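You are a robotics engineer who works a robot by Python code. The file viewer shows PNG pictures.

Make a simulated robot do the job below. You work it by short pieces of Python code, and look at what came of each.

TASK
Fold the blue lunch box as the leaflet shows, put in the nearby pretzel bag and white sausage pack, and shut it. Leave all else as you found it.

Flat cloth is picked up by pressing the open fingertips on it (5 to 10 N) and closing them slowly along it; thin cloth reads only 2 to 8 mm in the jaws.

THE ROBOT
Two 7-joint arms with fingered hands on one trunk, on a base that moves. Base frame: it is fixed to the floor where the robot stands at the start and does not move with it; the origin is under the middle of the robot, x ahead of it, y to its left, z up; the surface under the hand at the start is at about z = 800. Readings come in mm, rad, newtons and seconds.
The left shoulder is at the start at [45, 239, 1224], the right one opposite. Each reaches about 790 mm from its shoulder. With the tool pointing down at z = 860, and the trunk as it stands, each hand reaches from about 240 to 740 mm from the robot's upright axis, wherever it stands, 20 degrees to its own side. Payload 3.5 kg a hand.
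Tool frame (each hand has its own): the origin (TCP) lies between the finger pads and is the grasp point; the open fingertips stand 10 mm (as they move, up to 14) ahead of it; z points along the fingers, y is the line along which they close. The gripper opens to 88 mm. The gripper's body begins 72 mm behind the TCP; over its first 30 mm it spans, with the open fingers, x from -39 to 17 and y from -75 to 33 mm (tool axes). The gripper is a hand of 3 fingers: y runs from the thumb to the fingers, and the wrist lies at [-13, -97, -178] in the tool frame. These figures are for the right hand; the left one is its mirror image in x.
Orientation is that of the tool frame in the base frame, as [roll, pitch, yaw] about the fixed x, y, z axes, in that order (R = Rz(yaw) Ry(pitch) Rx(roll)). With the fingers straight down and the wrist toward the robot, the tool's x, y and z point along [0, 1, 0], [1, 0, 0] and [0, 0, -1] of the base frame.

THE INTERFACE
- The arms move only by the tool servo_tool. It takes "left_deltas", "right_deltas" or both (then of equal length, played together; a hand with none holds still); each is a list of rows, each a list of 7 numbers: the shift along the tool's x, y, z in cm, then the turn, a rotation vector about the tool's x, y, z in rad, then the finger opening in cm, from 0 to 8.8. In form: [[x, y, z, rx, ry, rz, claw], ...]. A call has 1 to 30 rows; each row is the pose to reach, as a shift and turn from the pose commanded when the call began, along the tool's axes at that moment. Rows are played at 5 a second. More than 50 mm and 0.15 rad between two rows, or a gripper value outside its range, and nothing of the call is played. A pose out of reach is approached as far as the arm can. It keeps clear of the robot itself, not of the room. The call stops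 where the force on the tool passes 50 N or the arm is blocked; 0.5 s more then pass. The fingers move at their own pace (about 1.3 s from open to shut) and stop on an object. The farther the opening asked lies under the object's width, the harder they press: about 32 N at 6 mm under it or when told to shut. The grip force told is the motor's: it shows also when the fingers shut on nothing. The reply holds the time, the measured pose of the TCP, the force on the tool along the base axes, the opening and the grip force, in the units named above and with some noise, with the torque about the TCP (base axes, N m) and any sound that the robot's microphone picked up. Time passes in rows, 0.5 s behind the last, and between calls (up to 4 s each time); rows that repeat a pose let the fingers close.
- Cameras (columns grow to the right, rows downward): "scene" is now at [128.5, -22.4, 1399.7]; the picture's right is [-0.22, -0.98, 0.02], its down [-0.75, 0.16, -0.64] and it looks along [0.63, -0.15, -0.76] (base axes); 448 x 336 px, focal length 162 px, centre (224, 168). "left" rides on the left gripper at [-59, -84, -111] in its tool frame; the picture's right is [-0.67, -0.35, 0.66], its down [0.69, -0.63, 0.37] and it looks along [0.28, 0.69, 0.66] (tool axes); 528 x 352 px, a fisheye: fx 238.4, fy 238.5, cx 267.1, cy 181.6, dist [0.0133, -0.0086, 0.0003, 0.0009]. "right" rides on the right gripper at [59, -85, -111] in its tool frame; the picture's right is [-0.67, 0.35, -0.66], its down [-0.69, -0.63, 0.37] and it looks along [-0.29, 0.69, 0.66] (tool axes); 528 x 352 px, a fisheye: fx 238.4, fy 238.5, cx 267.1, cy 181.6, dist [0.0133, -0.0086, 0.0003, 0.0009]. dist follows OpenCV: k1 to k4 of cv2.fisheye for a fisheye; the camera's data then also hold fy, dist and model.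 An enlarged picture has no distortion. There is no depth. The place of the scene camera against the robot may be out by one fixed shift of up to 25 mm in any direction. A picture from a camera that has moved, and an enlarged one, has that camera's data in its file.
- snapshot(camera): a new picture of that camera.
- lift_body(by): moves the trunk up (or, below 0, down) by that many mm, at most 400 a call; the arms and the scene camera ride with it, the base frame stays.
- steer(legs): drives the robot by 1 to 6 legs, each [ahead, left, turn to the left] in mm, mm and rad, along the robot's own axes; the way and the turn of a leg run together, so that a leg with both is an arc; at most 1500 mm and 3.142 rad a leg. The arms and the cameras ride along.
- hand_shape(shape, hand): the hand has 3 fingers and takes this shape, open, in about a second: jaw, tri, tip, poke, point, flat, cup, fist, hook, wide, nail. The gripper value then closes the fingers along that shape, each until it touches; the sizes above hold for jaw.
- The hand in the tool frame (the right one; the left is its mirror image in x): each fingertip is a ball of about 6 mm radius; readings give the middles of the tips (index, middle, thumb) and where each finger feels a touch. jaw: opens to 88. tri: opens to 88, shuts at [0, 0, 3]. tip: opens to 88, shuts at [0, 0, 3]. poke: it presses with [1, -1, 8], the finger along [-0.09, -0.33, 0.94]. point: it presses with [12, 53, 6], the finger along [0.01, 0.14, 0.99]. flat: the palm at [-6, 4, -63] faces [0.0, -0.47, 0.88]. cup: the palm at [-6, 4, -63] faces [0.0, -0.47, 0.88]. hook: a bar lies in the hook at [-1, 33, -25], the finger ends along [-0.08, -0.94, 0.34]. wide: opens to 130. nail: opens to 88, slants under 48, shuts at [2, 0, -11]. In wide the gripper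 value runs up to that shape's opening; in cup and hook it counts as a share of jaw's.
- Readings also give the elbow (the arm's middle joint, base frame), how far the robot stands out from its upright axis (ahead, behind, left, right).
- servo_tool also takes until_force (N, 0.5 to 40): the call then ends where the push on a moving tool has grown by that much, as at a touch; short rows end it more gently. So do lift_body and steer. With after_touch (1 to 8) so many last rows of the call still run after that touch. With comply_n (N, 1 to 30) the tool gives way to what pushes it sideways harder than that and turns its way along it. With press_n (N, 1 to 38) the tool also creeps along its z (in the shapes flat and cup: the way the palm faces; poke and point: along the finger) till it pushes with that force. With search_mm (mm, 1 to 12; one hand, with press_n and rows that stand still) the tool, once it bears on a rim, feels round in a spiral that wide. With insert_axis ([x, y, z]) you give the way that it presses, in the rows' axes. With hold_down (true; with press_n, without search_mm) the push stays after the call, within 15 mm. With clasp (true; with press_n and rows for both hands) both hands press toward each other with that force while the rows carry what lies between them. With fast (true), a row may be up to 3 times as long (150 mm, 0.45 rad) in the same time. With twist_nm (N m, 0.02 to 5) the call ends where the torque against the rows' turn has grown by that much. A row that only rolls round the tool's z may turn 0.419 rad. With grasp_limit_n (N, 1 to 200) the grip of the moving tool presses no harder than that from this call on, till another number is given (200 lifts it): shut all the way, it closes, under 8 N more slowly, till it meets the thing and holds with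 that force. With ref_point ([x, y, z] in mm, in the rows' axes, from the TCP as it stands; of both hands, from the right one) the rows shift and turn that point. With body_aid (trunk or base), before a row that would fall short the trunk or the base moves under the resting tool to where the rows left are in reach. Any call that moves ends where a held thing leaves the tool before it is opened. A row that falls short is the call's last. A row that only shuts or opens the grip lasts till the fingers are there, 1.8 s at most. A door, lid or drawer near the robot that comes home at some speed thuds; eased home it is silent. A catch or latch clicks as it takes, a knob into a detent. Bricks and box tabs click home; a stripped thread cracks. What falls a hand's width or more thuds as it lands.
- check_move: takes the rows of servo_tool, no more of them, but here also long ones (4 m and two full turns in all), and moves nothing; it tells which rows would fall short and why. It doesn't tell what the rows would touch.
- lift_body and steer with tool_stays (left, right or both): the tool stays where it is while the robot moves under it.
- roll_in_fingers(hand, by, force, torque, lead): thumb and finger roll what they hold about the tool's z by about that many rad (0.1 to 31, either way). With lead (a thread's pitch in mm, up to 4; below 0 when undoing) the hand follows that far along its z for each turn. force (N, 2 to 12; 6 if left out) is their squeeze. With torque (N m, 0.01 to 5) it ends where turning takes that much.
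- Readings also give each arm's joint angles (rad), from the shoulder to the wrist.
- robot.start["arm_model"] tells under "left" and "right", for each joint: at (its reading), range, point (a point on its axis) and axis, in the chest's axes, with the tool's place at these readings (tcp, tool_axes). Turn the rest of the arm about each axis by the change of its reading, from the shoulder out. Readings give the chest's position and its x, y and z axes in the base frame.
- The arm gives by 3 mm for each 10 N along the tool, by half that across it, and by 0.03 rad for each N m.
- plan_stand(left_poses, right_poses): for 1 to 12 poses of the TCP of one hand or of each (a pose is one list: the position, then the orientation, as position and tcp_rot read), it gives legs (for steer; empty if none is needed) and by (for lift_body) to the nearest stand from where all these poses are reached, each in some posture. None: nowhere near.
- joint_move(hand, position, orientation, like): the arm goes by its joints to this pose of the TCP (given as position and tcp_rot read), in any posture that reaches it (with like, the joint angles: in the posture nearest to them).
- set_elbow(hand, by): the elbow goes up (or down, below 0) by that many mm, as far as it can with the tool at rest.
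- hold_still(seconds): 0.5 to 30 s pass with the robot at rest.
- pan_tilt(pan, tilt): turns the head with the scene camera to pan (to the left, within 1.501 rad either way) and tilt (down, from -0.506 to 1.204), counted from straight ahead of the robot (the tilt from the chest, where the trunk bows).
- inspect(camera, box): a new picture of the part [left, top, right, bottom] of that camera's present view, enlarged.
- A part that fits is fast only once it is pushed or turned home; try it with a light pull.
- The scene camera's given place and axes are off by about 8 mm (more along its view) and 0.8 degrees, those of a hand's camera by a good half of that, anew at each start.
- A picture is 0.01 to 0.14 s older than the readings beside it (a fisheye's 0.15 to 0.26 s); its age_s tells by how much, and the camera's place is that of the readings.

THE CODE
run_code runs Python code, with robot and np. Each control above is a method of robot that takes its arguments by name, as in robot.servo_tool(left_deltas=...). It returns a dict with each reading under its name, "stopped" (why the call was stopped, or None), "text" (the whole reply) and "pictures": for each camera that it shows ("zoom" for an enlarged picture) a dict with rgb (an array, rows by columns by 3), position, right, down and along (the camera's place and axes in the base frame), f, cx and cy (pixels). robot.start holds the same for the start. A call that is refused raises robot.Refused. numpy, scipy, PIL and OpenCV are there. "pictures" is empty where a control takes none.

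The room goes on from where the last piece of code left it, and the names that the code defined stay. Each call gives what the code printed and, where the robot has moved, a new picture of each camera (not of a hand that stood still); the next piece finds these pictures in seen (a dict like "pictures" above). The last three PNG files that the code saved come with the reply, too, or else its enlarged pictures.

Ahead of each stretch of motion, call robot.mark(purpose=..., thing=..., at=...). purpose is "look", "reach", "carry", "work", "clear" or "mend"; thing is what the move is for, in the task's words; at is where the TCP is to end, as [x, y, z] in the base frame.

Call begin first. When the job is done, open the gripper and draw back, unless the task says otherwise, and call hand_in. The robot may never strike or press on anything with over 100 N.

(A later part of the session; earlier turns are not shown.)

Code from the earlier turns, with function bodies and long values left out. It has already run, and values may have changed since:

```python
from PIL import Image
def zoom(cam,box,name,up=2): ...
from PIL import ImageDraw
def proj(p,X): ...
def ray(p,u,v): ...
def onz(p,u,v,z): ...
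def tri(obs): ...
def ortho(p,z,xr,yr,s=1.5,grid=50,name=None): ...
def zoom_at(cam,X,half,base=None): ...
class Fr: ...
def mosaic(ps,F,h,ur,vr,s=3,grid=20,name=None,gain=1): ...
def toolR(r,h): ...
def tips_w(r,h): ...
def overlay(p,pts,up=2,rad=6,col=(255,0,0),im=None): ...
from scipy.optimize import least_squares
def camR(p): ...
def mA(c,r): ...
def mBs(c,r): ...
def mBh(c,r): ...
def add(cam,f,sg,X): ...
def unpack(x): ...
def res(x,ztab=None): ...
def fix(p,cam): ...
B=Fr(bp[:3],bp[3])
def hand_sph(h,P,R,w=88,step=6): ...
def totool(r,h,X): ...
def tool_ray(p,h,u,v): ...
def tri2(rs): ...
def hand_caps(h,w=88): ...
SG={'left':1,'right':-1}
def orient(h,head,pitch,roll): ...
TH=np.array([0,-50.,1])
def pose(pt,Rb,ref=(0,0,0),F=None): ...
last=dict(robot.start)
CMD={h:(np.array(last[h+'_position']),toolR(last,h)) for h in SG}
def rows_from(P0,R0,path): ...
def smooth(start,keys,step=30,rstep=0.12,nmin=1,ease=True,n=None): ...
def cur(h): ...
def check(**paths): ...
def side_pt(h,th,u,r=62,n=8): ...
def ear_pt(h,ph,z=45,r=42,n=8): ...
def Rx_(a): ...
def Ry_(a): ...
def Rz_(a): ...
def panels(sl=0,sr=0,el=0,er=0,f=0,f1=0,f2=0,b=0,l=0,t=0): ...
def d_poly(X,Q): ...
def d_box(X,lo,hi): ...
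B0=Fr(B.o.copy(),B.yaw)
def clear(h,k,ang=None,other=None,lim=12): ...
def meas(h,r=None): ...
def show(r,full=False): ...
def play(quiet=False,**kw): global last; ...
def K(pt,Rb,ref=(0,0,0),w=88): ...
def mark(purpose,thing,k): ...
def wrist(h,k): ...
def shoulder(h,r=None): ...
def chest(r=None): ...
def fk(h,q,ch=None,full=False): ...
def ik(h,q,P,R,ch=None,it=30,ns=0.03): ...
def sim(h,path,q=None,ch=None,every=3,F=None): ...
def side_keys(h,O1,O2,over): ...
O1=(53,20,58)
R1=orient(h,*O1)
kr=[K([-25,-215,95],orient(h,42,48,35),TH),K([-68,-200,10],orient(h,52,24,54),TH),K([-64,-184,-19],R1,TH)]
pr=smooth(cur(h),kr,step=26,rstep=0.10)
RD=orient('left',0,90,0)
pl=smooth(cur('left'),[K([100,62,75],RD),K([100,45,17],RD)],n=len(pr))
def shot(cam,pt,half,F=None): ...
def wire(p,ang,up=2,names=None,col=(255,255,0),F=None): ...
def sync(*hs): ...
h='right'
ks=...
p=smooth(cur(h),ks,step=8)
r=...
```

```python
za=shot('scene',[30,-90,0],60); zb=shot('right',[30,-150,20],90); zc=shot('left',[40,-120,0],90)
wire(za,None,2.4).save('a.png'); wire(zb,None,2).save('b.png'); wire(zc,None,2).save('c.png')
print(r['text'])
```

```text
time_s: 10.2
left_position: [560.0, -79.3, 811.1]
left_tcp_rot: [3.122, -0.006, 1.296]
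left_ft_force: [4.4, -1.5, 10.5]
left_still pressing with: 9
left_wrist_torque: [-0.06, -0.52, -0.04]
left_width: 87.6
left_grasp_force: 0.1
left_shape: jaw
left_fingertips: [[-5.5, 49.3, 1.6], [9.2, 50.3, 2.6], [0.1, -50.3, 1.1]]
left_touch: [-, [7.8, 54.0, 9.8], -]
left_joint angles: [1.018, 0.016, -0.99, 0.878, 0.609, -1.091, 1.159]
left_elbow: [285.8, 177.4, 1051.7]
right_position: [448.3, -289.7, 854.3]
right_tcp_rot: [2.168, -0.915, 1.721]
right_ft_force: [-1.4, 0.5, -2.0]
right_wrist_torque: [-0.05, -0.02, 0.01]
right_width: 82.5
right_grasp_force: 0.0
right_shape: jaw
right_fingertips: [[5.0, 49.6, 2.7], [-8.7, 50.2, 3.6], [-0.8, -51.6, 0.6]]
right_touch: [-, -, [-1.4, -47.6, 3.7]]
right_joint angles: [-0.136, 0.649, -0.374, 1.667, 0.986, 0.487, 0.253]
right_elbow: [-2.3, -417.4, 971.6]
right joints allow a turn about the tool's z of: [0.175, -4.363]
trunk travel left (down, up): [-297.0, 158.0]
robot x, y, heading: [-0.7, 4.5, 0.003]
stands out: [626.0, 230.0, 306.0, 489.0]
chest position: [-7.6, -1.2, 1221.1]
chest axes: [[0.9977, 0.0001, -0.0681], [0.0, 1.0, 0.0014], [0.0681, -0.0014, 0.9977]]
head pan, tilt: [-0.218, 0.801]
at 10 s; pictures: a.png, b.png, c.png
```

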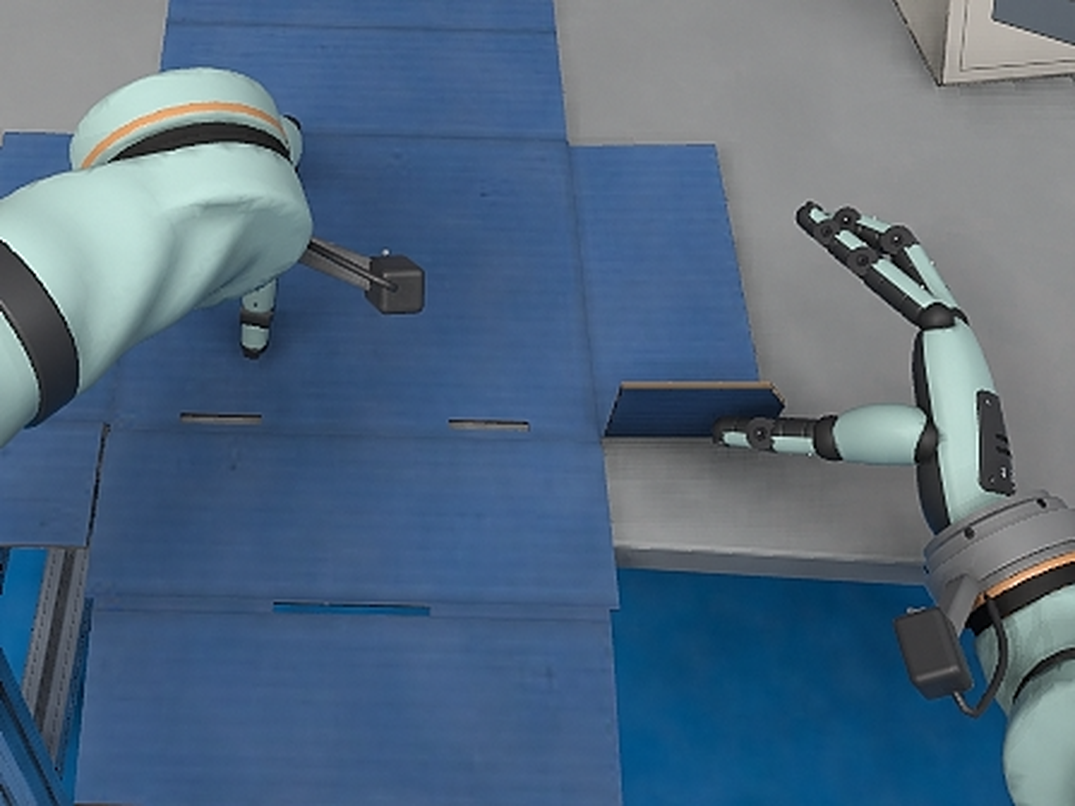

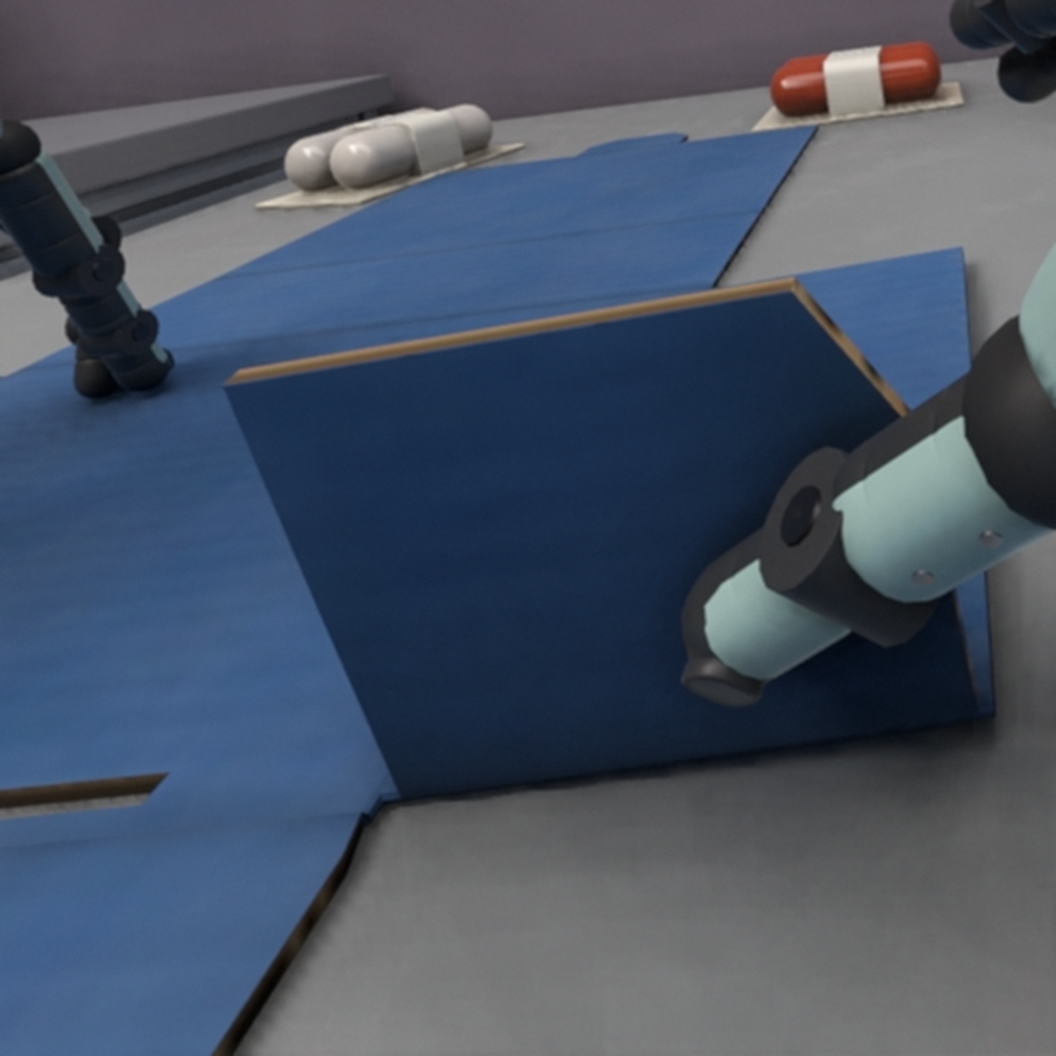

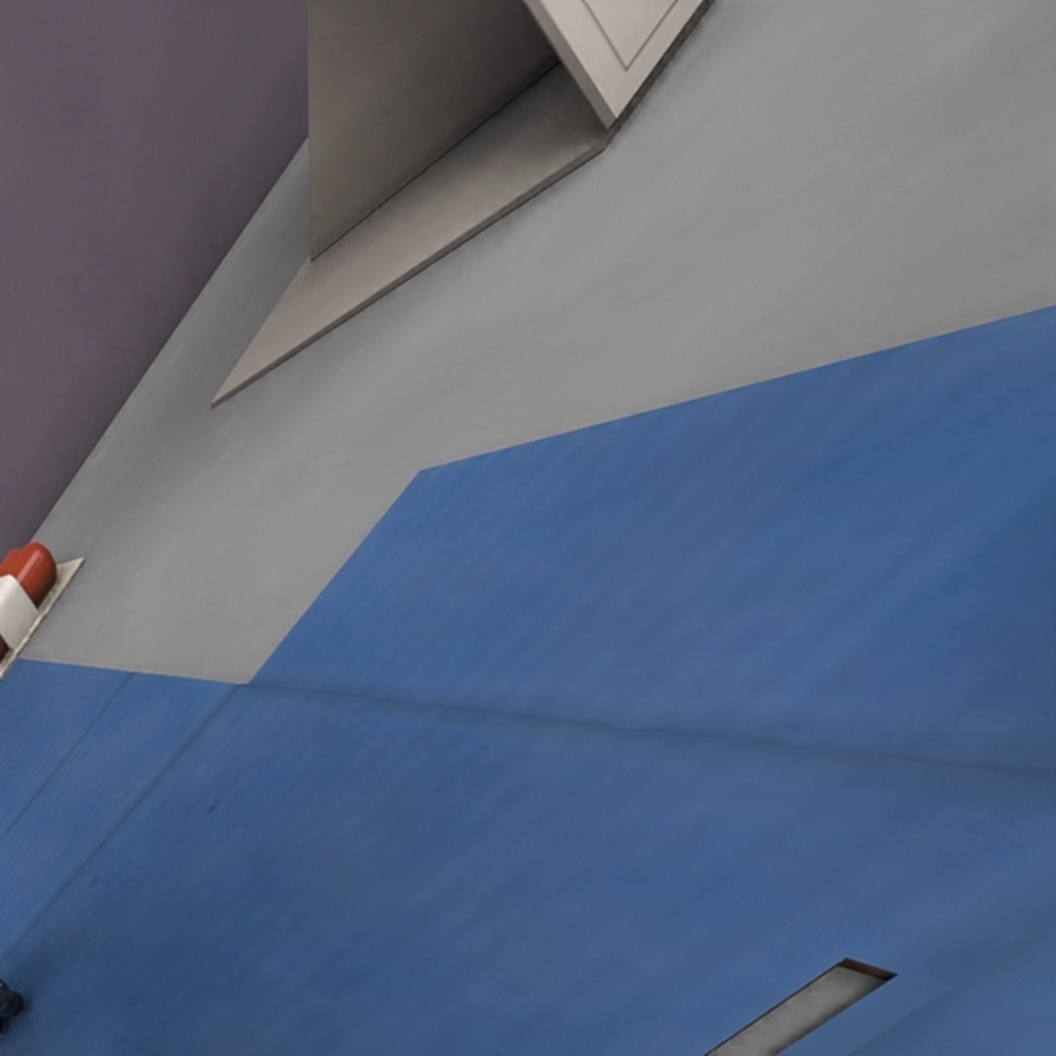

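```python
ANG=dict(sl=0,sr=0,el=0,er=0,f=0,f1=0,f2=0,b=0,l=0,t=0)
def fpt(n,ang):
    if isinstance(n,tuple) and isinstance(n[0],str): return panels(**ang)[n[0]][n[1]]
    return np.array(n,float)
def fit(obs,free,pose_free=True,init=None,apply=True):
    """obs: (pic, col, row, up, feature); feature: (panel, corner) or a point of the base"""
    global B
    a0=dict(ANG); a0.update(init or {})
    def mk(x):
        F=Fr(B.o+[x[0],x[1],0],B.yaw+np.radians(x[2])) if pose_free else B
        a=dict(a0); a.update(dict(zip(free,x[3:]))); return F,a
    def f(x):
        F,a=mk(x); o=[]
        for p,c,rw,up,n in obs:
            e=F.w(fpt(n,a))-p['position']; o+=list((e/np.linalg.norm(e)-ray(p,c/up,rw/up))*np.linalg.norm(e))
        return np.concatenate([o,x[:3]*0.01,(x[3:]-[a0[k] for k in free])*0.003])
    s=least_squares(f,np.array([0,0,0]+[a0[k] for k in free],float))
    F,a=mk(s.x); print('res',np.linalg.norm(s.fun[:3*len(obs)].reshape(-1,3),axis=1).round(1))
    print('origin in B0',B0.l(F.o),'yaw',np.degrees(F.yaw-B0.yaw).round(2),{k:round(a[k],1) for k in free})
    if apply: B=F; ANG.update(a)
    return F,a
SL=lambda s,o:(8.5,s*(79.8 if o else 43.1),0)
o=[(za,181,413,2.4,SL(1,1)),(za,261,415,2.4,SL(1,0)),(za,449,420,2.4,SL(-1,0)),(za,529,422,2.4,SL(-1,1)),(za,715,145,2.4,('sideR',2)),(za,569,146,2.4,('sideR',1)),
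(za,622,382,2.4,('earR',4)),(za,770,382,2.4,('earR',3)),(za,619,609,2.4,('front',1)),
(zb,237,370,2,('earR',4)),(zb,793,279,2,('earR',3)),(zb,962,247,2,('sideR',2)),(zb,994,708,2,('sideR',3)),(zb,167,772,2,SL(-1,1)),
(zc,420,470,2,('sideR',2)),(zc,248,684,2,('sideR',1)),(zc,845,958,2,SL(-1,1))]
fit(o,['sr','er'],init={'er':90})
print(B.l(tips_w(last,'right')),B.l(tips_w(last,'left')))
```

```text
res [0.4 0.3 0.2 0.3 0.4 0.5 0.5 0.9 1.  0.9 0.8 1.1 1.1 0.3 0.7 0.5 0. ]
origin in B0 [ 8.85 -6.57  0.  ] yaw 2.63 {'sr': np.float64(2.6), 'er': np.float64(83.9)}
[[  70.03 -199.58   79.68]
 [  74.12 -206.93   68.82]
 [  -7.3  -163.74   24.77]] [[141.9   37.95   7.77]
 [143.61  52.6    6.87]
 [ 42.68  48.23   6.35]]
at 10 s; pictures: none, as the robot has not moved
```

```python
def ear_frame(h,th,ph):
    s=SG[h]; t,f=np.radians([th,ph]); eb=np.array([0,s*np.cos(t),np.sin(t)]); ns=np.array([0,-s*np.sin(t),np.cos(t)]); U=np.array([1.,0,0])
    ea=-np.cos(f)*U+np.sin(f)*ns; n=np.sin(f)*U+np.cos(f)*ns
    return np.array([2,s*112,-0.8]),ea,eb,n
def ear_grip(h,th,ph,a=36,b=55,gam=30,w=0):
    o,ea,eb,n=ear_frame(h,th,ph); g=np.radians(gam); z=-np.cos(g)*eb-np.sin(g)*ea
    return K(o+a*ea+b*eb,np.stack([np.cross(n,z),n,z],1),(0,0,3),w)
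sync('right','left')
hold=cur('left')
k=ear_grip('right',2,72,w=50)
p=smooth(cur('right'),[k],step=12,rstep=0.09)
print([clear('right',x,dict(sr=2,er=75),hold) for x in p])
seq=p+[ear_grip('right',th,ph) for th,ph in ((15,70),(30,62),(45,50),(60,35),(75,20),(90,8),(110,5))]
print([clear('right',ear_grip('right',th,ph),dict(sr=th,er=ph),hold,lim=8) for th,ph in ((15,70),(30,62),(45,50),(60,35),(75,20),(90,8),(110,5))])
sim('right',seq,every=2)
r=check(right=seq)
```

```text
['earR:thP -8', 'earR:thP -1', 'earR:thP 5', 'earR:thP 11', '', '', '']
['earR:miD -2', 'earR:ixD -2', 'earR:ixD -2', 'earR:miD -2', 'earR:thD -2', 'earR:thD -2', 'earR:thD -2']
0 [-0.13  0.69 -0.4   1.67  0.99  0.47  0.29] elbow [-373. -417.  177.] err 0.0 0.00
2 [-0.09  0.85 -0.51  1.7   0.99  0.42  0.44] elbow [-351. -447.  206.] err 0.0 0.00
4 [ 0.    1.01 -0.67  1.71  0.94  0.42  0.63] elbow [-320. -469.  240.] err 0.0 0.00
6 [ 0.1   1.11 -0.81  1.7   0.88  0.44  0.77] elbow [-296. -477.  263.] err 0.0 0.00
8 [-0.17  0.68 -0.21  2.01  0.86 -0.49  0.44] elbow [-382. -422.  181.] err 0.0 0.00
10 [-0.09  0.76 -0.36  2.12  0.59 -0.63  0.18] elbow [-355. -431.  191.] err 0.0 0.00
12 [ 0.26  1.   -0.71  2.16  0.76 -0.92 -0.05] elbow [-257. -446.  245.] err 0.0 0.00
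13 [ 0.49  0.85 -0.87  2.13  0.88 -1.48  0.08] elbow [-206. -393.  231.] err 0.0 0.00
every row is in reach
right fingertips at the last pose, as now bent (base frame): [[416.0, -138.0, 834.0], [429.0, -139.0, 840.0], [391.0, -228.0, 872.0]]
at 10 s; pictures: scene
```

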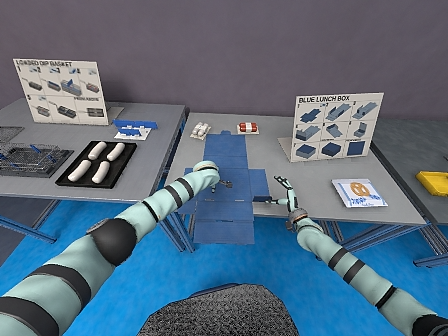

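```python
k=ear_grip('right',2,74,gam=40,w=50)
p=smooth(cur('right'),[k],step=12,rstep=0.10)
r=check(right=p)
if 'short' not in r['text']:
    mark('mend','blue lunch box: right ear',k)
    r=play(right=p)
    P,R=meas('left'); R2=B0.R@orient('left',0,91.0,0)
    kk=(P,R2,88); mark('work','blue lunch box: hold the base down',kk)
    sync('left'); r=play(left=[kk]*3,press_n=16,hold_down=True)
    za=shot('scene',[30,-90,0],60); zb=shot('right',[10,-150,20],90)
    wire(za,ANG,2.4).save('a.png'); wire(zb,ANG,2).save('b.png')
```

```text
every row is in reach
right fingertips at the last pose, as now bent (base frame): [[460.0, -270.0, 856.0], [462.0, -279.0, 845.0], [366.0, -254.0, 825.0]]
t 12.0 stopped: None
  | left_touch: [-, [8.1, 50.7, 10.3], -]
  | right_touch: [-, -, [2.2, -13.9, 0.7]]
  | right joints allow a turn about the tool's z of: [0.0, 0.0]
  left tcp [92.55 45.88  8.63] F [ 1.37 -1.02  9.7 ] w 82.0 g 0.2 tips [[141.6, 38.0, 8.0], [142.1, 53.1, 6.3], [42.3, 48.4, 6.5]]
  right tcp [  -7.82 -167.61   36.83] F [-0.35  0.64 -0.6 ] w 39.8 g 0.0 tips [[17.0, -160.8, 45.0], [26.9, -171.0, 37.6], [-25.7, -165.6, 31.0]]
t 13.2 stopped: None
  | left_touch: [-, [8.7, 50.3, 10.1], -]
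  | left joints allow a turn about the tool's z of: [0.698, -0.524]
  left tcp [92.73 45.11  8.73] F [-1.34 -0.41 16.2 ] w 87.1 g 0.1 tips [[141.7, 37.3, 6.9], [142.5, 52.5, 6.1], [41.5, 47.3, 8.2]]
  right tcp [  -7.94 -168.87   37.83] F [-0.09 -0.94  0.5 ] w 50.2 g 0.0 tips [[21.5, -162.0, 47.3], [24.2, -171.5, 38.0], [-38.5, -168.2, 27.9]]
at 13 s; pictures: scene, right, a.png, b.png
```

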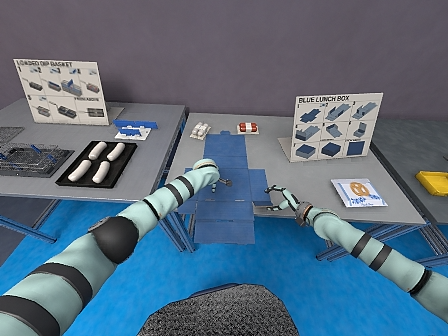

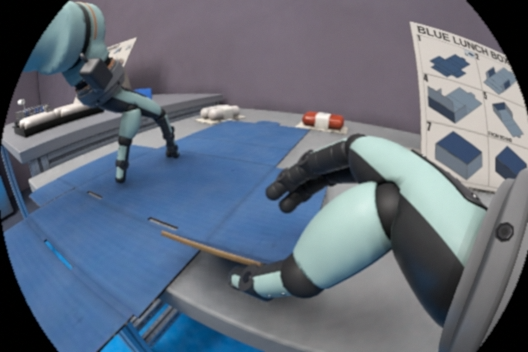

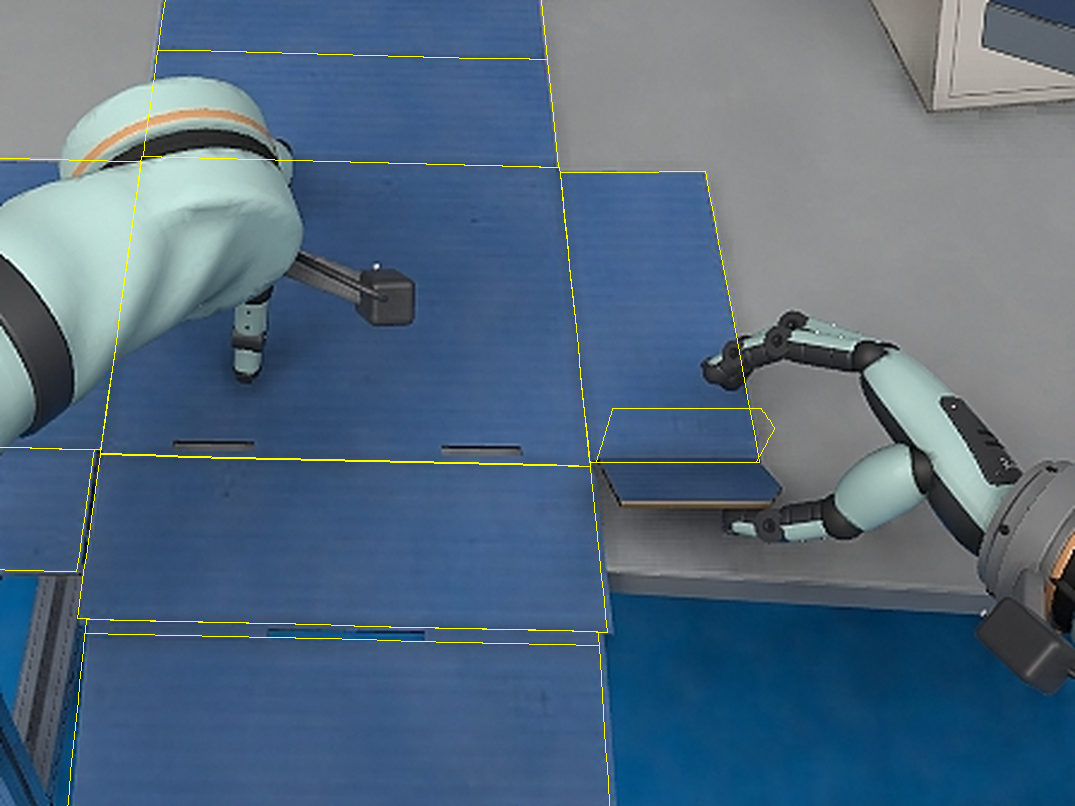

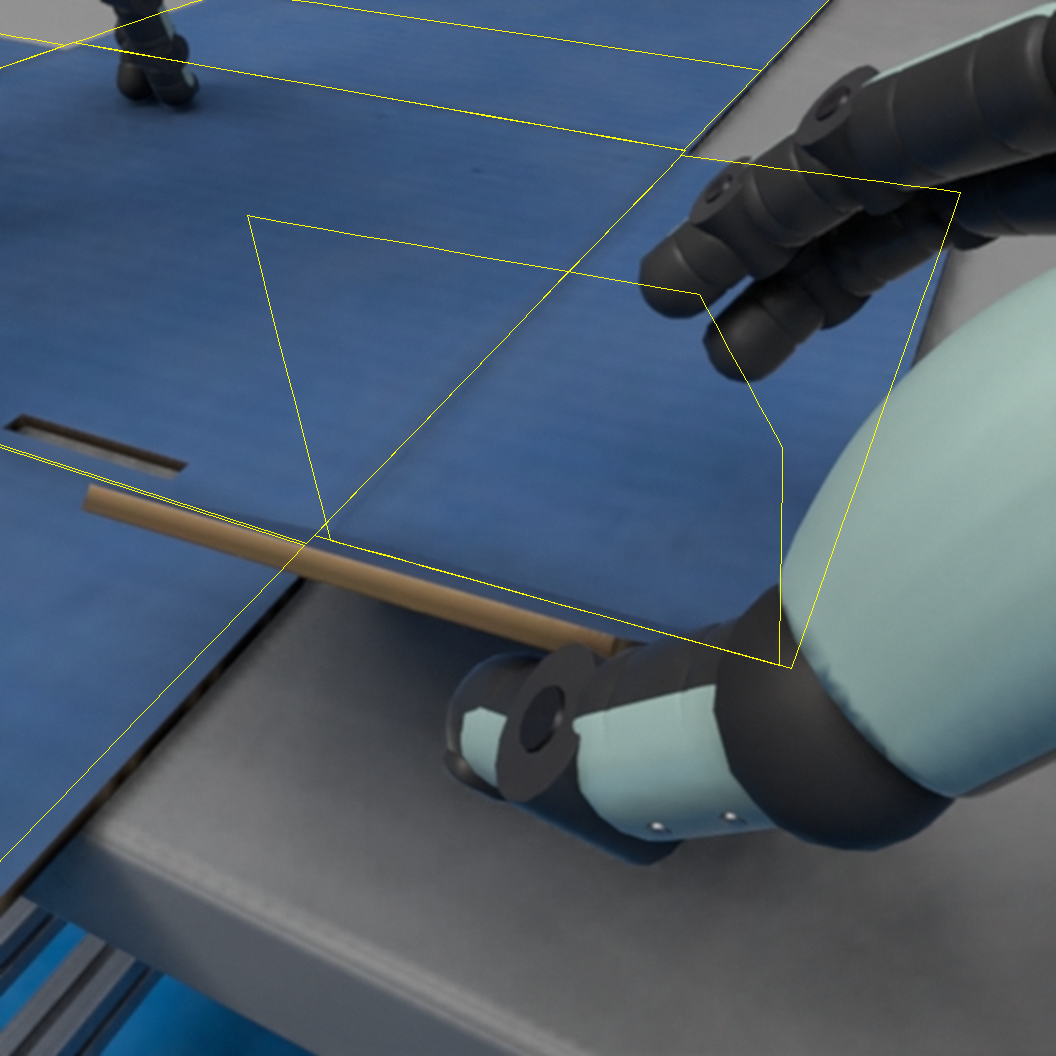

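```python
o=[(za,173,440,2.4,SL(1,1)),(za,254,442,2.4,SL(1,0)),(za,442,446,2.4,SL(-1,0)),(za,522,447,2.4,SL(-1,1)),(za,706,172,2.4,('sideR',2)),(za,561,172,2.4,('sideR',1)),
(za,620,501,2.4,('earR',4)),(za,771,503,2.4,('earR',3)),(zb,90,484,2,('earR',4)),(zb,616,636,2,('earR',3)),(zb,188,464,2,SL(-1,1)),(zb,22,414,2,SL(-1,0))]
fit(o,['sr','er'],init={'er':50})
print(last['text'])
print(clear('right',(*meas('right'),50),ANG))
```

```text
res [1.  0.4 0.3 0.3 0.4 0.4 1.  0.6 0.6 1.1 0.5 0.5]
origin in B0 [ 8.87 -7.86  0.  ] yaw 2.97 {'sr': np.float64(1.3), 'er': np.float64(45.1)}
time_s: 13.2
left_position: [559.7, -79.9, 811.4]
left_tcp_rot: [-3.137, 0.004, 1.297]
left_ft_force: [-1.4, -0.1, 16.2]
left_mean force: [1.07, -0.37, 15.79]
left_still pressing with: 16
left_wrist_torque: [-0.08, -0.86, 0.01]
left_width: 87.1
left_grasp_force: 0.1
left_shape: jaw
left_fingertips: [[-5.5, 49.3, 1.6], [9.7, 49.4, 2.4], [-0.2, -51.3, 0.8]]
left_touch: [-, [8.7, 50.3, 10.1], -]
left_joint angles: [1.033, 0.003, -0.976, 0.84, 0.648, -1.091, 1.129]
left_elbow: [288.1, 169.4, 1054.7]
right_position: [413.3, -265.6, 840.5]
right_tcp_rot: [2.732, -0.801, 1.652]
right_ft_force: [-0.3, -0.9, 0.5]
right_mean force: [-0.72, 0.0, 0.2]
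right_wrist_torque: [-0.01, 0.02, 0.04]
right_width: 50.2
right_grasp_force: 0.0
right_shape: jaw
right_fingertips: [[5.1, 30.9, 4.4], [-8.4, 30.9, 3.7], [-0.2, -32.1, 1.4]]
right_joint angles: [-0.119, 0.895, -0.393, 1.829, 1.253, -0.079, 0.379]
right_elbow: [13.5, -470.0, 1023.1]
left joints allow a turn about the tool's z of: [0.698, -0.524]
trunk travel left (down, up): [-297.0, 158.0]
robot x, y, heading: [-0.7, 4.5, 0.003]
stands out: [627.0, 230.0, 307.0, 547.0]
chest position: [-10.3, -1.1, 1221.8]
chest axes: [[0.9978, 0.0001, -0.0666], [0.0, 1.0, 0.0013], [0.0666, -0.0013, 0.9978]]
head pan, tilt: [-0.218, 0.801]
earR:thP -6
at 13 s; pictures: none, as the robot has not moved
```

```python
sync('right','left')
hold=cur('left')
g0=ear_grip('right',1.3,72,a=38,b=56,gam=40,w=0)
arc=[(8,70),(18,68),(30,65),(42,62),(54,58),(66,54),(77,50),(87,46)]
ks=[ear_grip('right',th,ph,a=38,b=56,gam=40,w=0) for th,ph in arc]
print([clear('right',k,dict(sr=th,er=ph),hold,lim=10) for k,(th,ph) in zip(ks,arc)])
p=smooth(g0,ks,step=9,rstep=0.09); print(len(p))
sim('right',p)
r=check(right=[g0]+p)
```

```text
['earR:miD -2', 'earR:ixD -2', 'earR:ixD -2', 'earR:miD -2', 'earR:thD -2', 'earR:thD -2', 'earR:thD -2, hand:ixP 1', 'earR:thD -2, hand:palm -8']
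20
0 [-0.13  0.88 -0.37  1.84  1.21 -0.09  0.35] elbow [-363. -454.  216.] err 0.0 0.00
3 [-0.19  0.56 -0.11  1.99  0.89 -0.59  0.47] elbow [-403. -394.  164.] err 0.0 0.00
6 [-0.17  0.46 -0.12  2.1   0.64 -0.85  0.53] elbow [-403. -365.  147.] err 0.0 0.00
9 [-0.12  0.4  -0.19  2.17  0.45 -1.06  0.53] elbow [-393. -343.  137.] err 0.0 0.00
12 [-0.06  0.36 -0.3   2.18  0.29 -1.22  0.49] elbow [-379. -327.  131.] err 0.0 0.00
15 [ 0.    0.34 -0.42  2.17  0.18 -1.37  0.43] elbow [-363. -313.  128.] err 0.0 0.00
18 [ 0.07  0.32 -0.52  2.12  0.1  -1.5   0.36] elbow [-346. -302.  127.] err 0.0 0.00
19 [ 0.08  0.32 -0.54  2.11  0.09 -1.52  0.35] elbow [-344. -300.  127.] err 0.0 0.00
every row is in reach
right fingertips at the last pose, as now bent (base frame): [[441.0, -164.0, 856.0], [446.0, -173.0, 865.0], [388.0, -199.0, 858.0]]
at 13 s; pictures: scene
```

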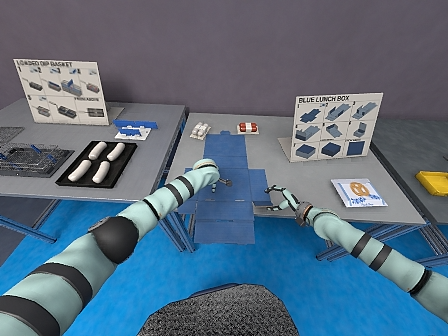

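```python
arc=[(8,70),(18,66),(30,60),(42,52),(54,43),(66,33),(77,22),(88,10)]
ks=[ear_grip('right',th,ph,a=38,b=56,gam=40,w=0) for th,ph in arc]
print([clear('right',k,dict(sr=th,er=ph),hold,lim=10) for k,(th,ph) in zip(ks,arc)])
p=smooth(g0,ks,step=8,rstep=0.08); print(len(p))
r=check(right=[g0]+p)
if 'short' not in r['text']:
    P,R=meas('left'); kk=(P,B0.R@orient('left',0,88.6,0),88); mark('work','blue lunch box: hold the base down',kk)
    r=play(left=[kk]*3,press_n=16,hold_down=True)
    mark('work','blue lunch box: fold the right side wall up',p[-1])
    r=play(right=[g0]*3,grasp_limit_n=25)
    if not r['stopped']:
        r=play(right=p[:7],until_force=10)
    za=shot('scene',[30,-90,0],60); zb=shot('right',[10,-150,20],90)
    wire(za,dict(sr=25,er=62),2.4).save('a.png'); wire(zb,dict(sr=25,er=62),2).save('b.png')
```

```text
['earR:miD -2', 'earR:ixD -2', 'earR:miD -2', 'earR:ixD -2', 'earR:ixD -2', 'earR:miD -2', 'earR:thD -2', 'earR:thD -2']
27
every row is in reach
right fingertips at the last pose, as now bent (base frame): [[410.0, -170.0, 854.0], [419.0, -174.0, 864.0], [388.0, -229.0, 857.0]]
t 14.2 stopped: None
  | left_touch: [-, [7.9, 50.6, 10.3], -]
  | right_touch: [-, -, [3.2, -30.6, -14.9]]
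  | left joints allow a turn about the tool's z of: [0.873, -0.524]
  left tcp [94.55 46.4   8.63] F [-0.47  0.71 14.4 ] w 87.8 g 0.1 tips [[143.5, 38.3, 8.1], [144.1, 53.8, 5.6], [43.3, 48.9, 6.7]]
  right tcp [  -8.68 -167.48   37.93] F [-1.2  -0.58 -1.1 ] w 50.2 g 0.1 tips [[20.8, -160.8, 47.4], [23.4, -170.3, 38.1], [-39.2, -166.6, 28.0]]
t 16.0 stopped: None
  | left_touch: [-, [7.9, 52.4, 8.4], [0.0, -50.6, 7.3]]
  | right joints allow a turn about the tool's z of: [0.0, 0.0]
  left tcp [93.55 45.87  8.43] F [-3.02  1.57 14.9 ] w 81.3 g 0.1 tips [[142.5, 37.9, 7.9], [144.2, 51.4, 7.0], [44.1, 48.7, 7.4]]
  right tcp [ -10.34 -168.78   38.93] F [-0.11  0.49  0.5 ] w 16.3 g 0.0 tips [[-5.4, -162.4, 41.6], [0.7, -171.3, 33.1], [-34.4, -166.5, 29.1]]
t 18.0 stopped: None
  | left_touch: [-, [7.7, 52.0, 9.7], [-3.1, -50.4, 7.3]]
  | right_touch: [[4.4, -6.7, 1.2], [-9.1, -7.1, 1.0], [0.2, -10.1, 0.9]]
  | right joints allow a turn about the tool's z of: [0.698, -0.524]
  left tcp [93.89 46.15  8.53] F [-3.93  1.98 17.9 ] w 77.7 g 0.0 tips [[142.9, 38.2, 8.0], [142.9, 52.4, 6.6], [48.3, 48.9, 6.9]]
  right tcp [ -15.78 -147.86   54.93] F [ 0.2 -1.8 -1.9] w 0.0 g 25.4 tips [[-21.6, -143.9, 53.0], [-15.3, -156.0, 50.2], [-28.2, -150.7, 48.4]]
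at 18 s; pictures: scene, right, left, a.png, b.png
```

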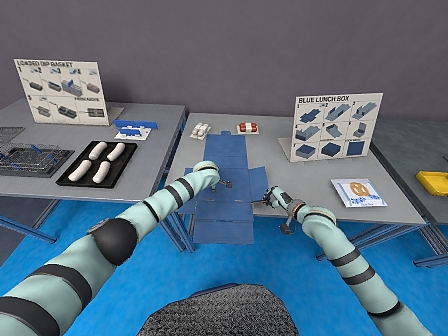

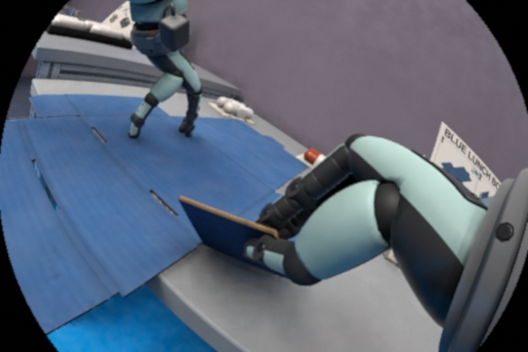

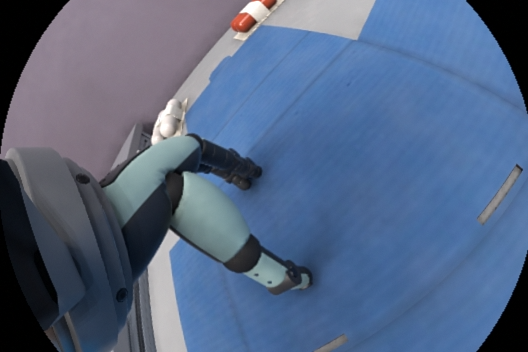

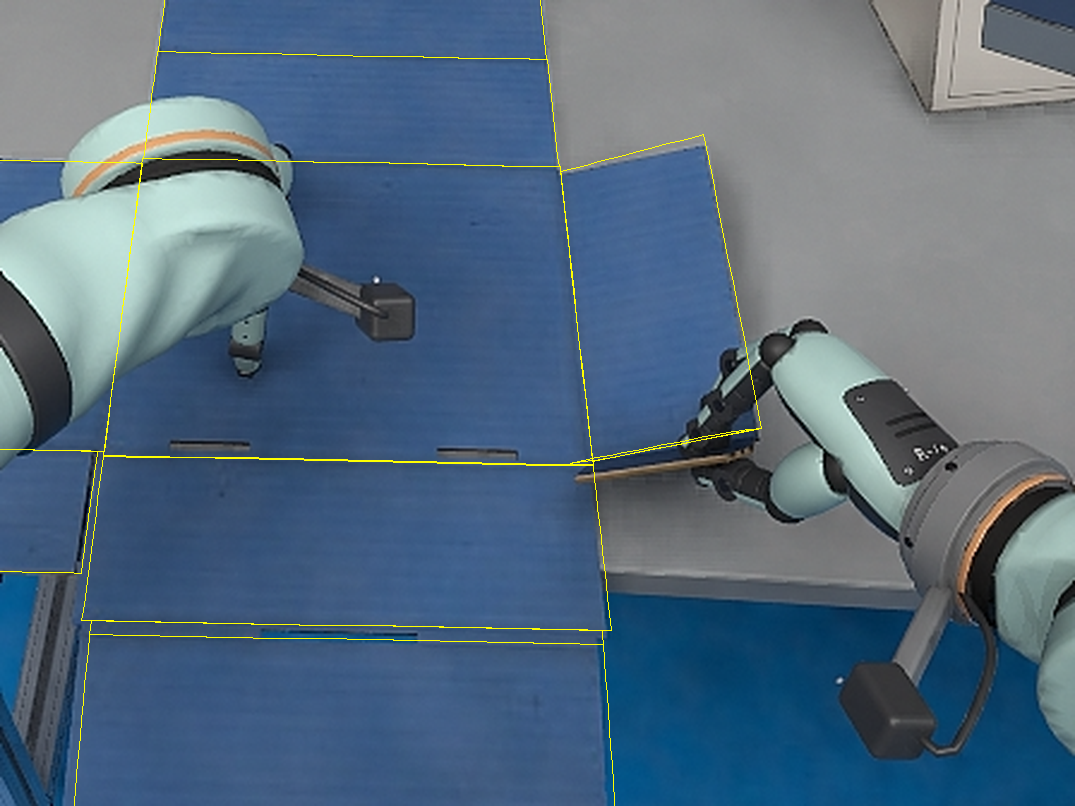

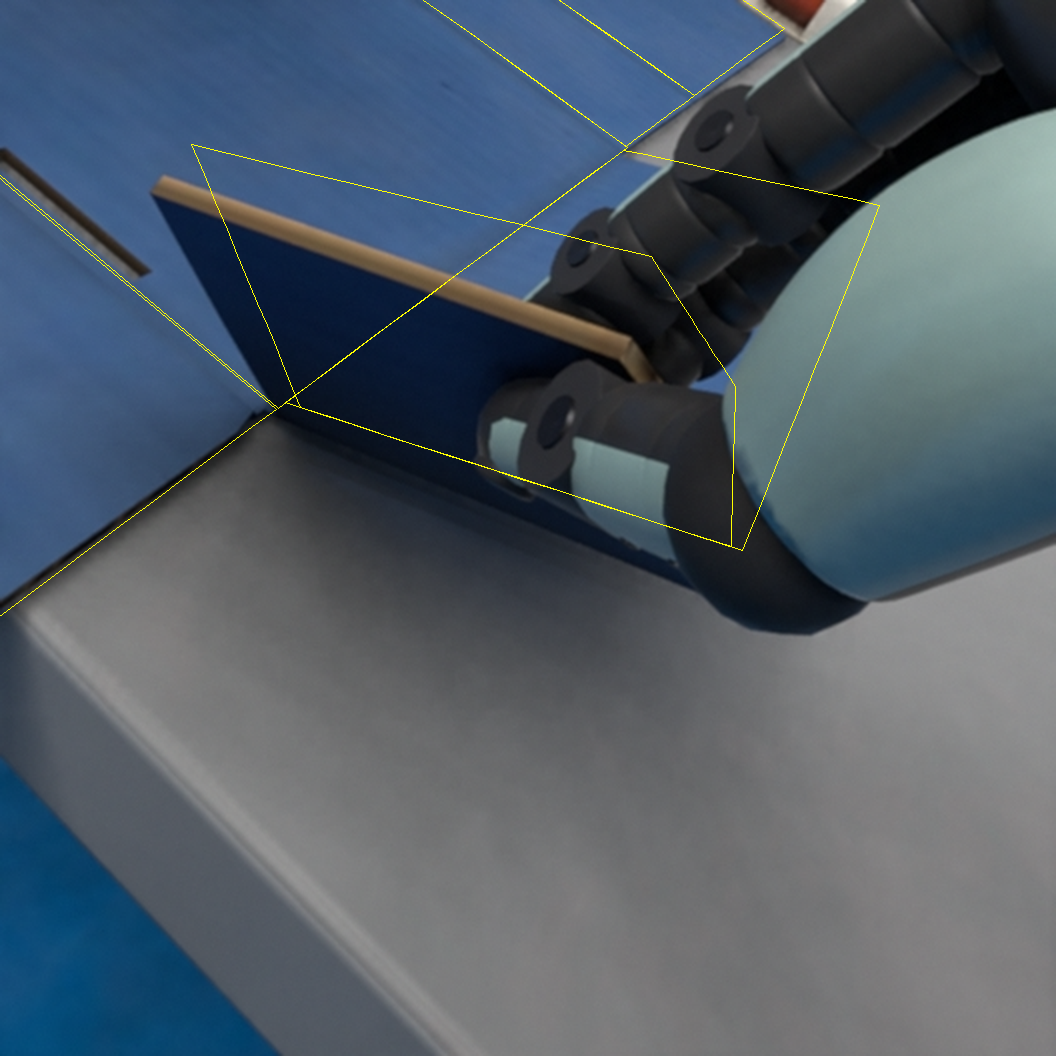

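```python
o=[(za,171,440,2.4,SL(1,1)),(za,250,443,2.4,SL(1,0)),(za,437,448,2.4,SL(-1,0)),(za,518,451,2.4,SL(-1,1)),(za,707,146,2.4,('sideR',2)),(za,562,175,2.4,('sideR',1)),
(za,577,476,2.4,('earR',4)),(za,605,633,2.4,('front',1)),(zb,162,175,2,('earR',4)),(zb,631,337,2,('earR',3)),(zb,151,272,2,SL(-1,1)),(zb,4,148,2,SL(-1,0))]
fit(o,['sr','er'],init={'er':60,'sr':20})
def grip_rel(h,th,ph):
    o,ea,eb,n=ear_frame(h,th,ph); E=np.stack([ea,eb,n],1); P,R=meas(h)
    return (B.l(P)-o)@E, E.T@B.R.T@R
gp,gR=grip_rel('right',ANG['sr'],ANG['er']); print(gp,'\n',gR)
print(np.array(last['right_touch'])@gR.T+gp)
print(last['right_wrist_torque'],last['right_joint angles'])
```

```text
res [0.2 0.5 0.4 0.3 0.  0.5 0.8 1.2 0.6 0.4 0.8 0.8]
origin in B0 [ 7.81 -5.79  0.  ] yaw 2.26 {'sr': np.float64(20.8), 'er': np.float64(57.3)}
[40.53 55.45  8.24] 
 [[ 0.71 -0.08 -0.7 ]
 [-0.71 -0.06 -0.7 ]
 [ 0.01  0.99 -0.1 ]]
[[43.34 51.9   1.52]
 [33.96 61.61  0.94]
 [40.85 55.28 -1.89]]
[0.01, 0.01, -0.03] [-0.208, 0.485, -0.108, 2.061, 0.731, -0.665, 0.398]
at 18 s; pictures: none, as the robot has not moved
```

```python
def ear_hold(h,th,ph,gp,gR,w=0):
    o,ea,eb,n=ear_frame(h,th,ph); E=np.stack([ea,eb,n],1)
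    return K(o+E@gp,E@gR,(0,0,0),w)
sync('right'); hold=(*meas('left'),88)
arc=[(32,52),(44,45),(56,36),(68,26),(79,16),(90,6)]
ks=[ear_hold('right',th,ph,gp,gR) for th,ph in arc]
print([clear('right',k,None,hold,lim=10) for k in ks])
p=smooth(cur('right'),ks,step=8,rstep=0.09); print(len(p))
r=check(right=p+[ear_hold('right',th,0,gp,gR) for th in (105,120,135)])
if 'short' not in r['text']:
    r=play(right=p+[p[-1]]*2,until_force=12); print(r.get('right_mean force'),r['right_wrist_torque'])
    za=shot('scene',[30,-60,20],60); zb=shot('right',[0,-112,30],90); zc=shot('left',[110,-112,30],90)
    A=dict(sr=90,er=6)
    wire(za,A,2.4).save('a.png'); wire(zb,A,2).save('b.png'); wire(zc,A,2).save('c.png')
```

```text
['', '', '', '', '', '']
19
every row is in reach
right fingertips at the last pose, as now bent (base frame): [[400.0, -162.0, 837.0], [411.0, -157.0, 843.0], [401.0, -166.0, 847.0]]
t 25.1 stopped: None
  | left_touch: [-, [8.2, 55.3, 9.2], [-3.1, -51.6, 7.1]]
  | right_touch: [[5.6, -4.3, 2.4], [-5.2, -12.0, -0.6], [2.7, -11.7, 0.8]]
  | right joints allow a turn about the tool's z of: [1.047, -5.236]
  left tcp [93.48 46.03  8.53] F [ 3.69  2.63 16.7 ] w 78.3 g 0.0 tips [[142.6, 38.7, 7.8], [146.2, 53.0, 6.6], [44.7, 46.3, 7.1]]
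  right tcp [-40.28 -97.76  57.03] F [-4.04 -1.17  5.5 ] w 0.0 g 25.2 tips [[-44.6, -100.3, 53.2], [-37.0, -106.2, 64.0], [-44.6, -111.4, 53.5]]
[-4.58, -0.37, 4.68] [0.12, 0.0, -0.07]
at 26 s; pictures: scene, right, a.png, b.png, c.png
```

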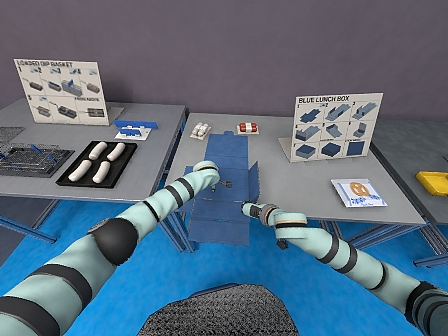

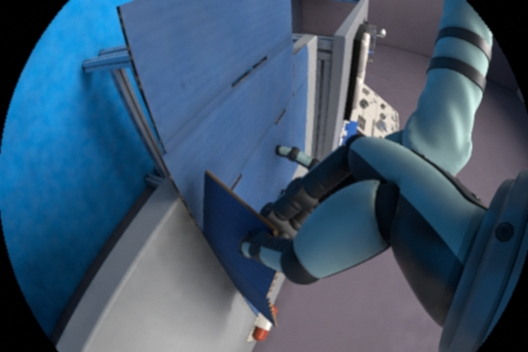

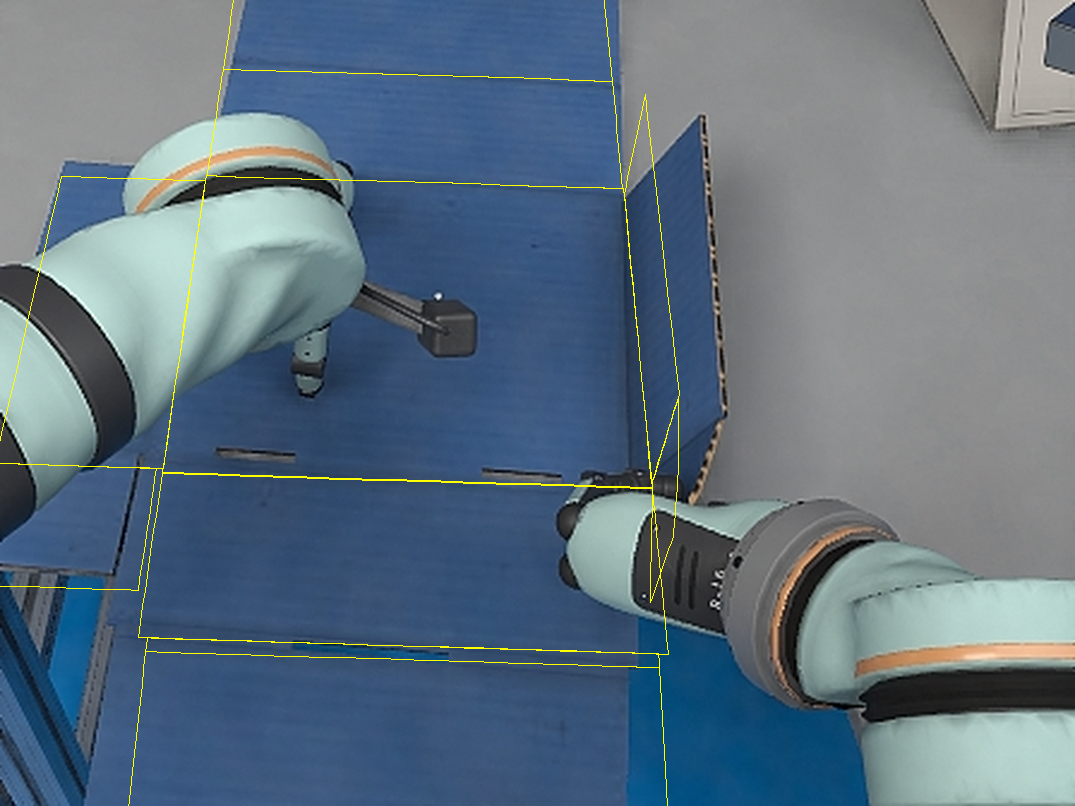

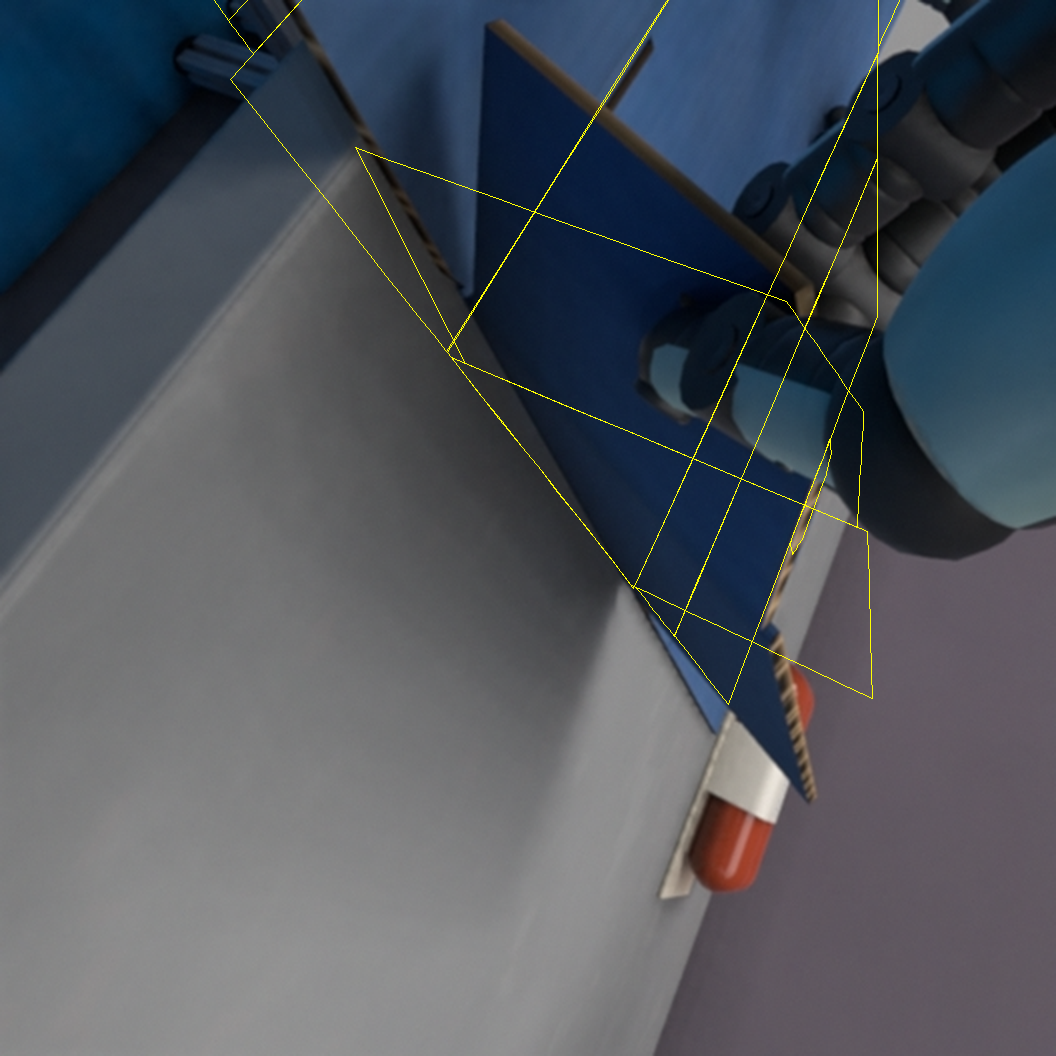

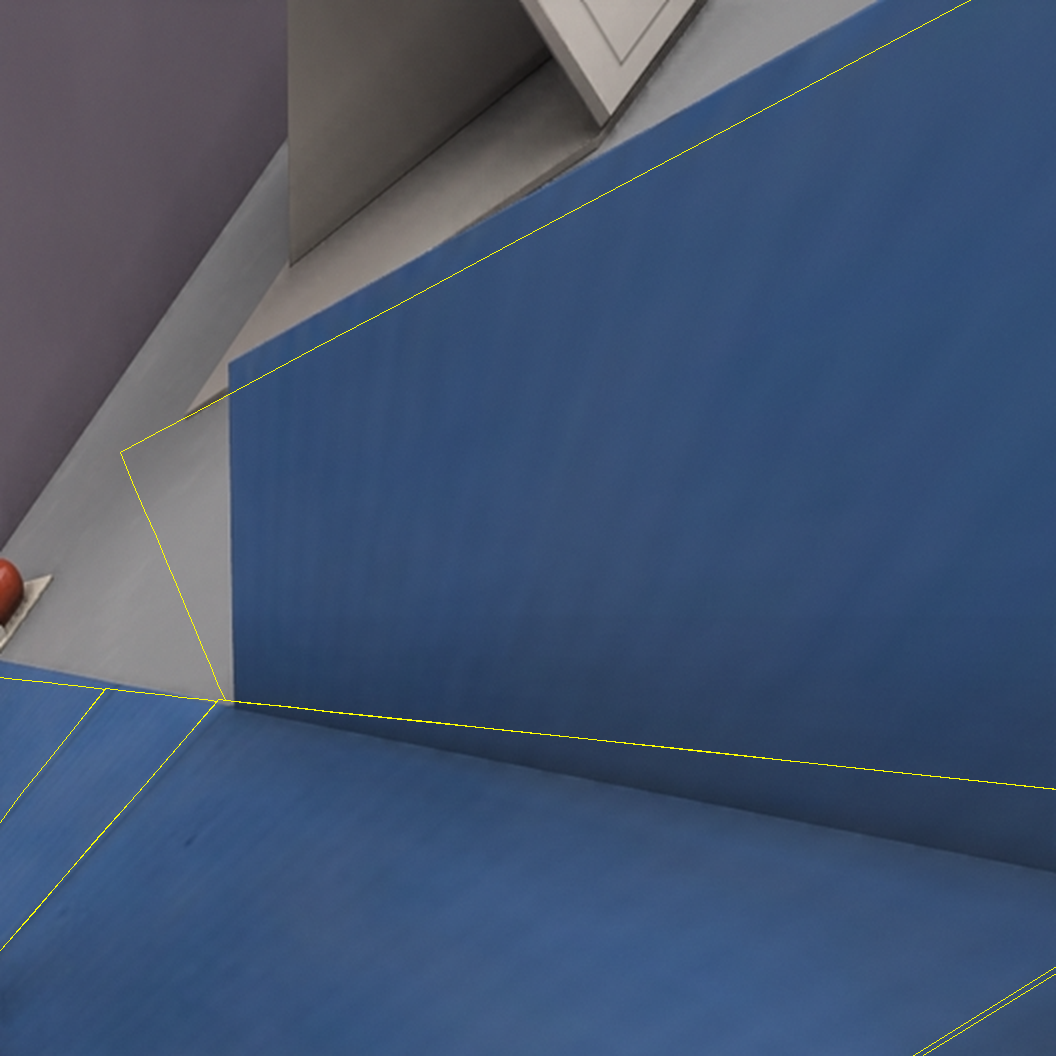

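```python
o=[(za,218,449,2.4,SL(1,1)),(za,296,453,2.4,SL(1,0)),(za,483,468,2.4,SL(-1,0)),(za,560,474,2.4,SL(-1,1)),(za,700,115,2.4,('sideR',2)),(za,721,416,2.4,('sideR',3)),(za,65,161,2.4,('sideL',2)),
(zb,499,19,2,('earR',4)),(zb,808,279,2,('earR',3)),(zb,817,796,2,('sideR',2)),(zc,229,364,2,('sideR',2))]
fit(o,['sr','er'],init={'er':30,'sr':70})
g2p,g2R=grip_rel('right',ANG['sr'],ANG['er']); print(g2p,'\n',g2R)
print(np.array(last['right_touch'])@g2R.T+g2p)
print(np.array(last['right_mean force'])@B.R,last['right_joint angles'],B.l(tips_w(last,'left')))
```

```text
res [1.  0.7 1.  0.8 0.7 0.5 0.2 0.7 1.2 0.4 1.6]
origin in B0 [8.14 3.91 0.  ] yaw -0.91 {'sr': np.float64(69.0), 'er': np.float64(20.4)}
[42.71 53.1   8.7 ] 
 [[ 0.59  0.2  -0.78]
 [-0.68 -0.41 -0.61]
 [-0.44  0.89 -0.11]]
[[43.28 49.58  2.15]
 [37.76 61.88  0.34]
 [41.37 55.54 -3.01]]
[-4.28 -1.66  4.68] [0.049, 0.717, -0.592, 2.22, 0.372, -1.065, -0.178] [[140.04  36.85   7.84]
 [142.89  51.31   6.62]
 [ 41.87  39.     7.12]]
at 26 s; pictures: none, as the robot has not moved
```

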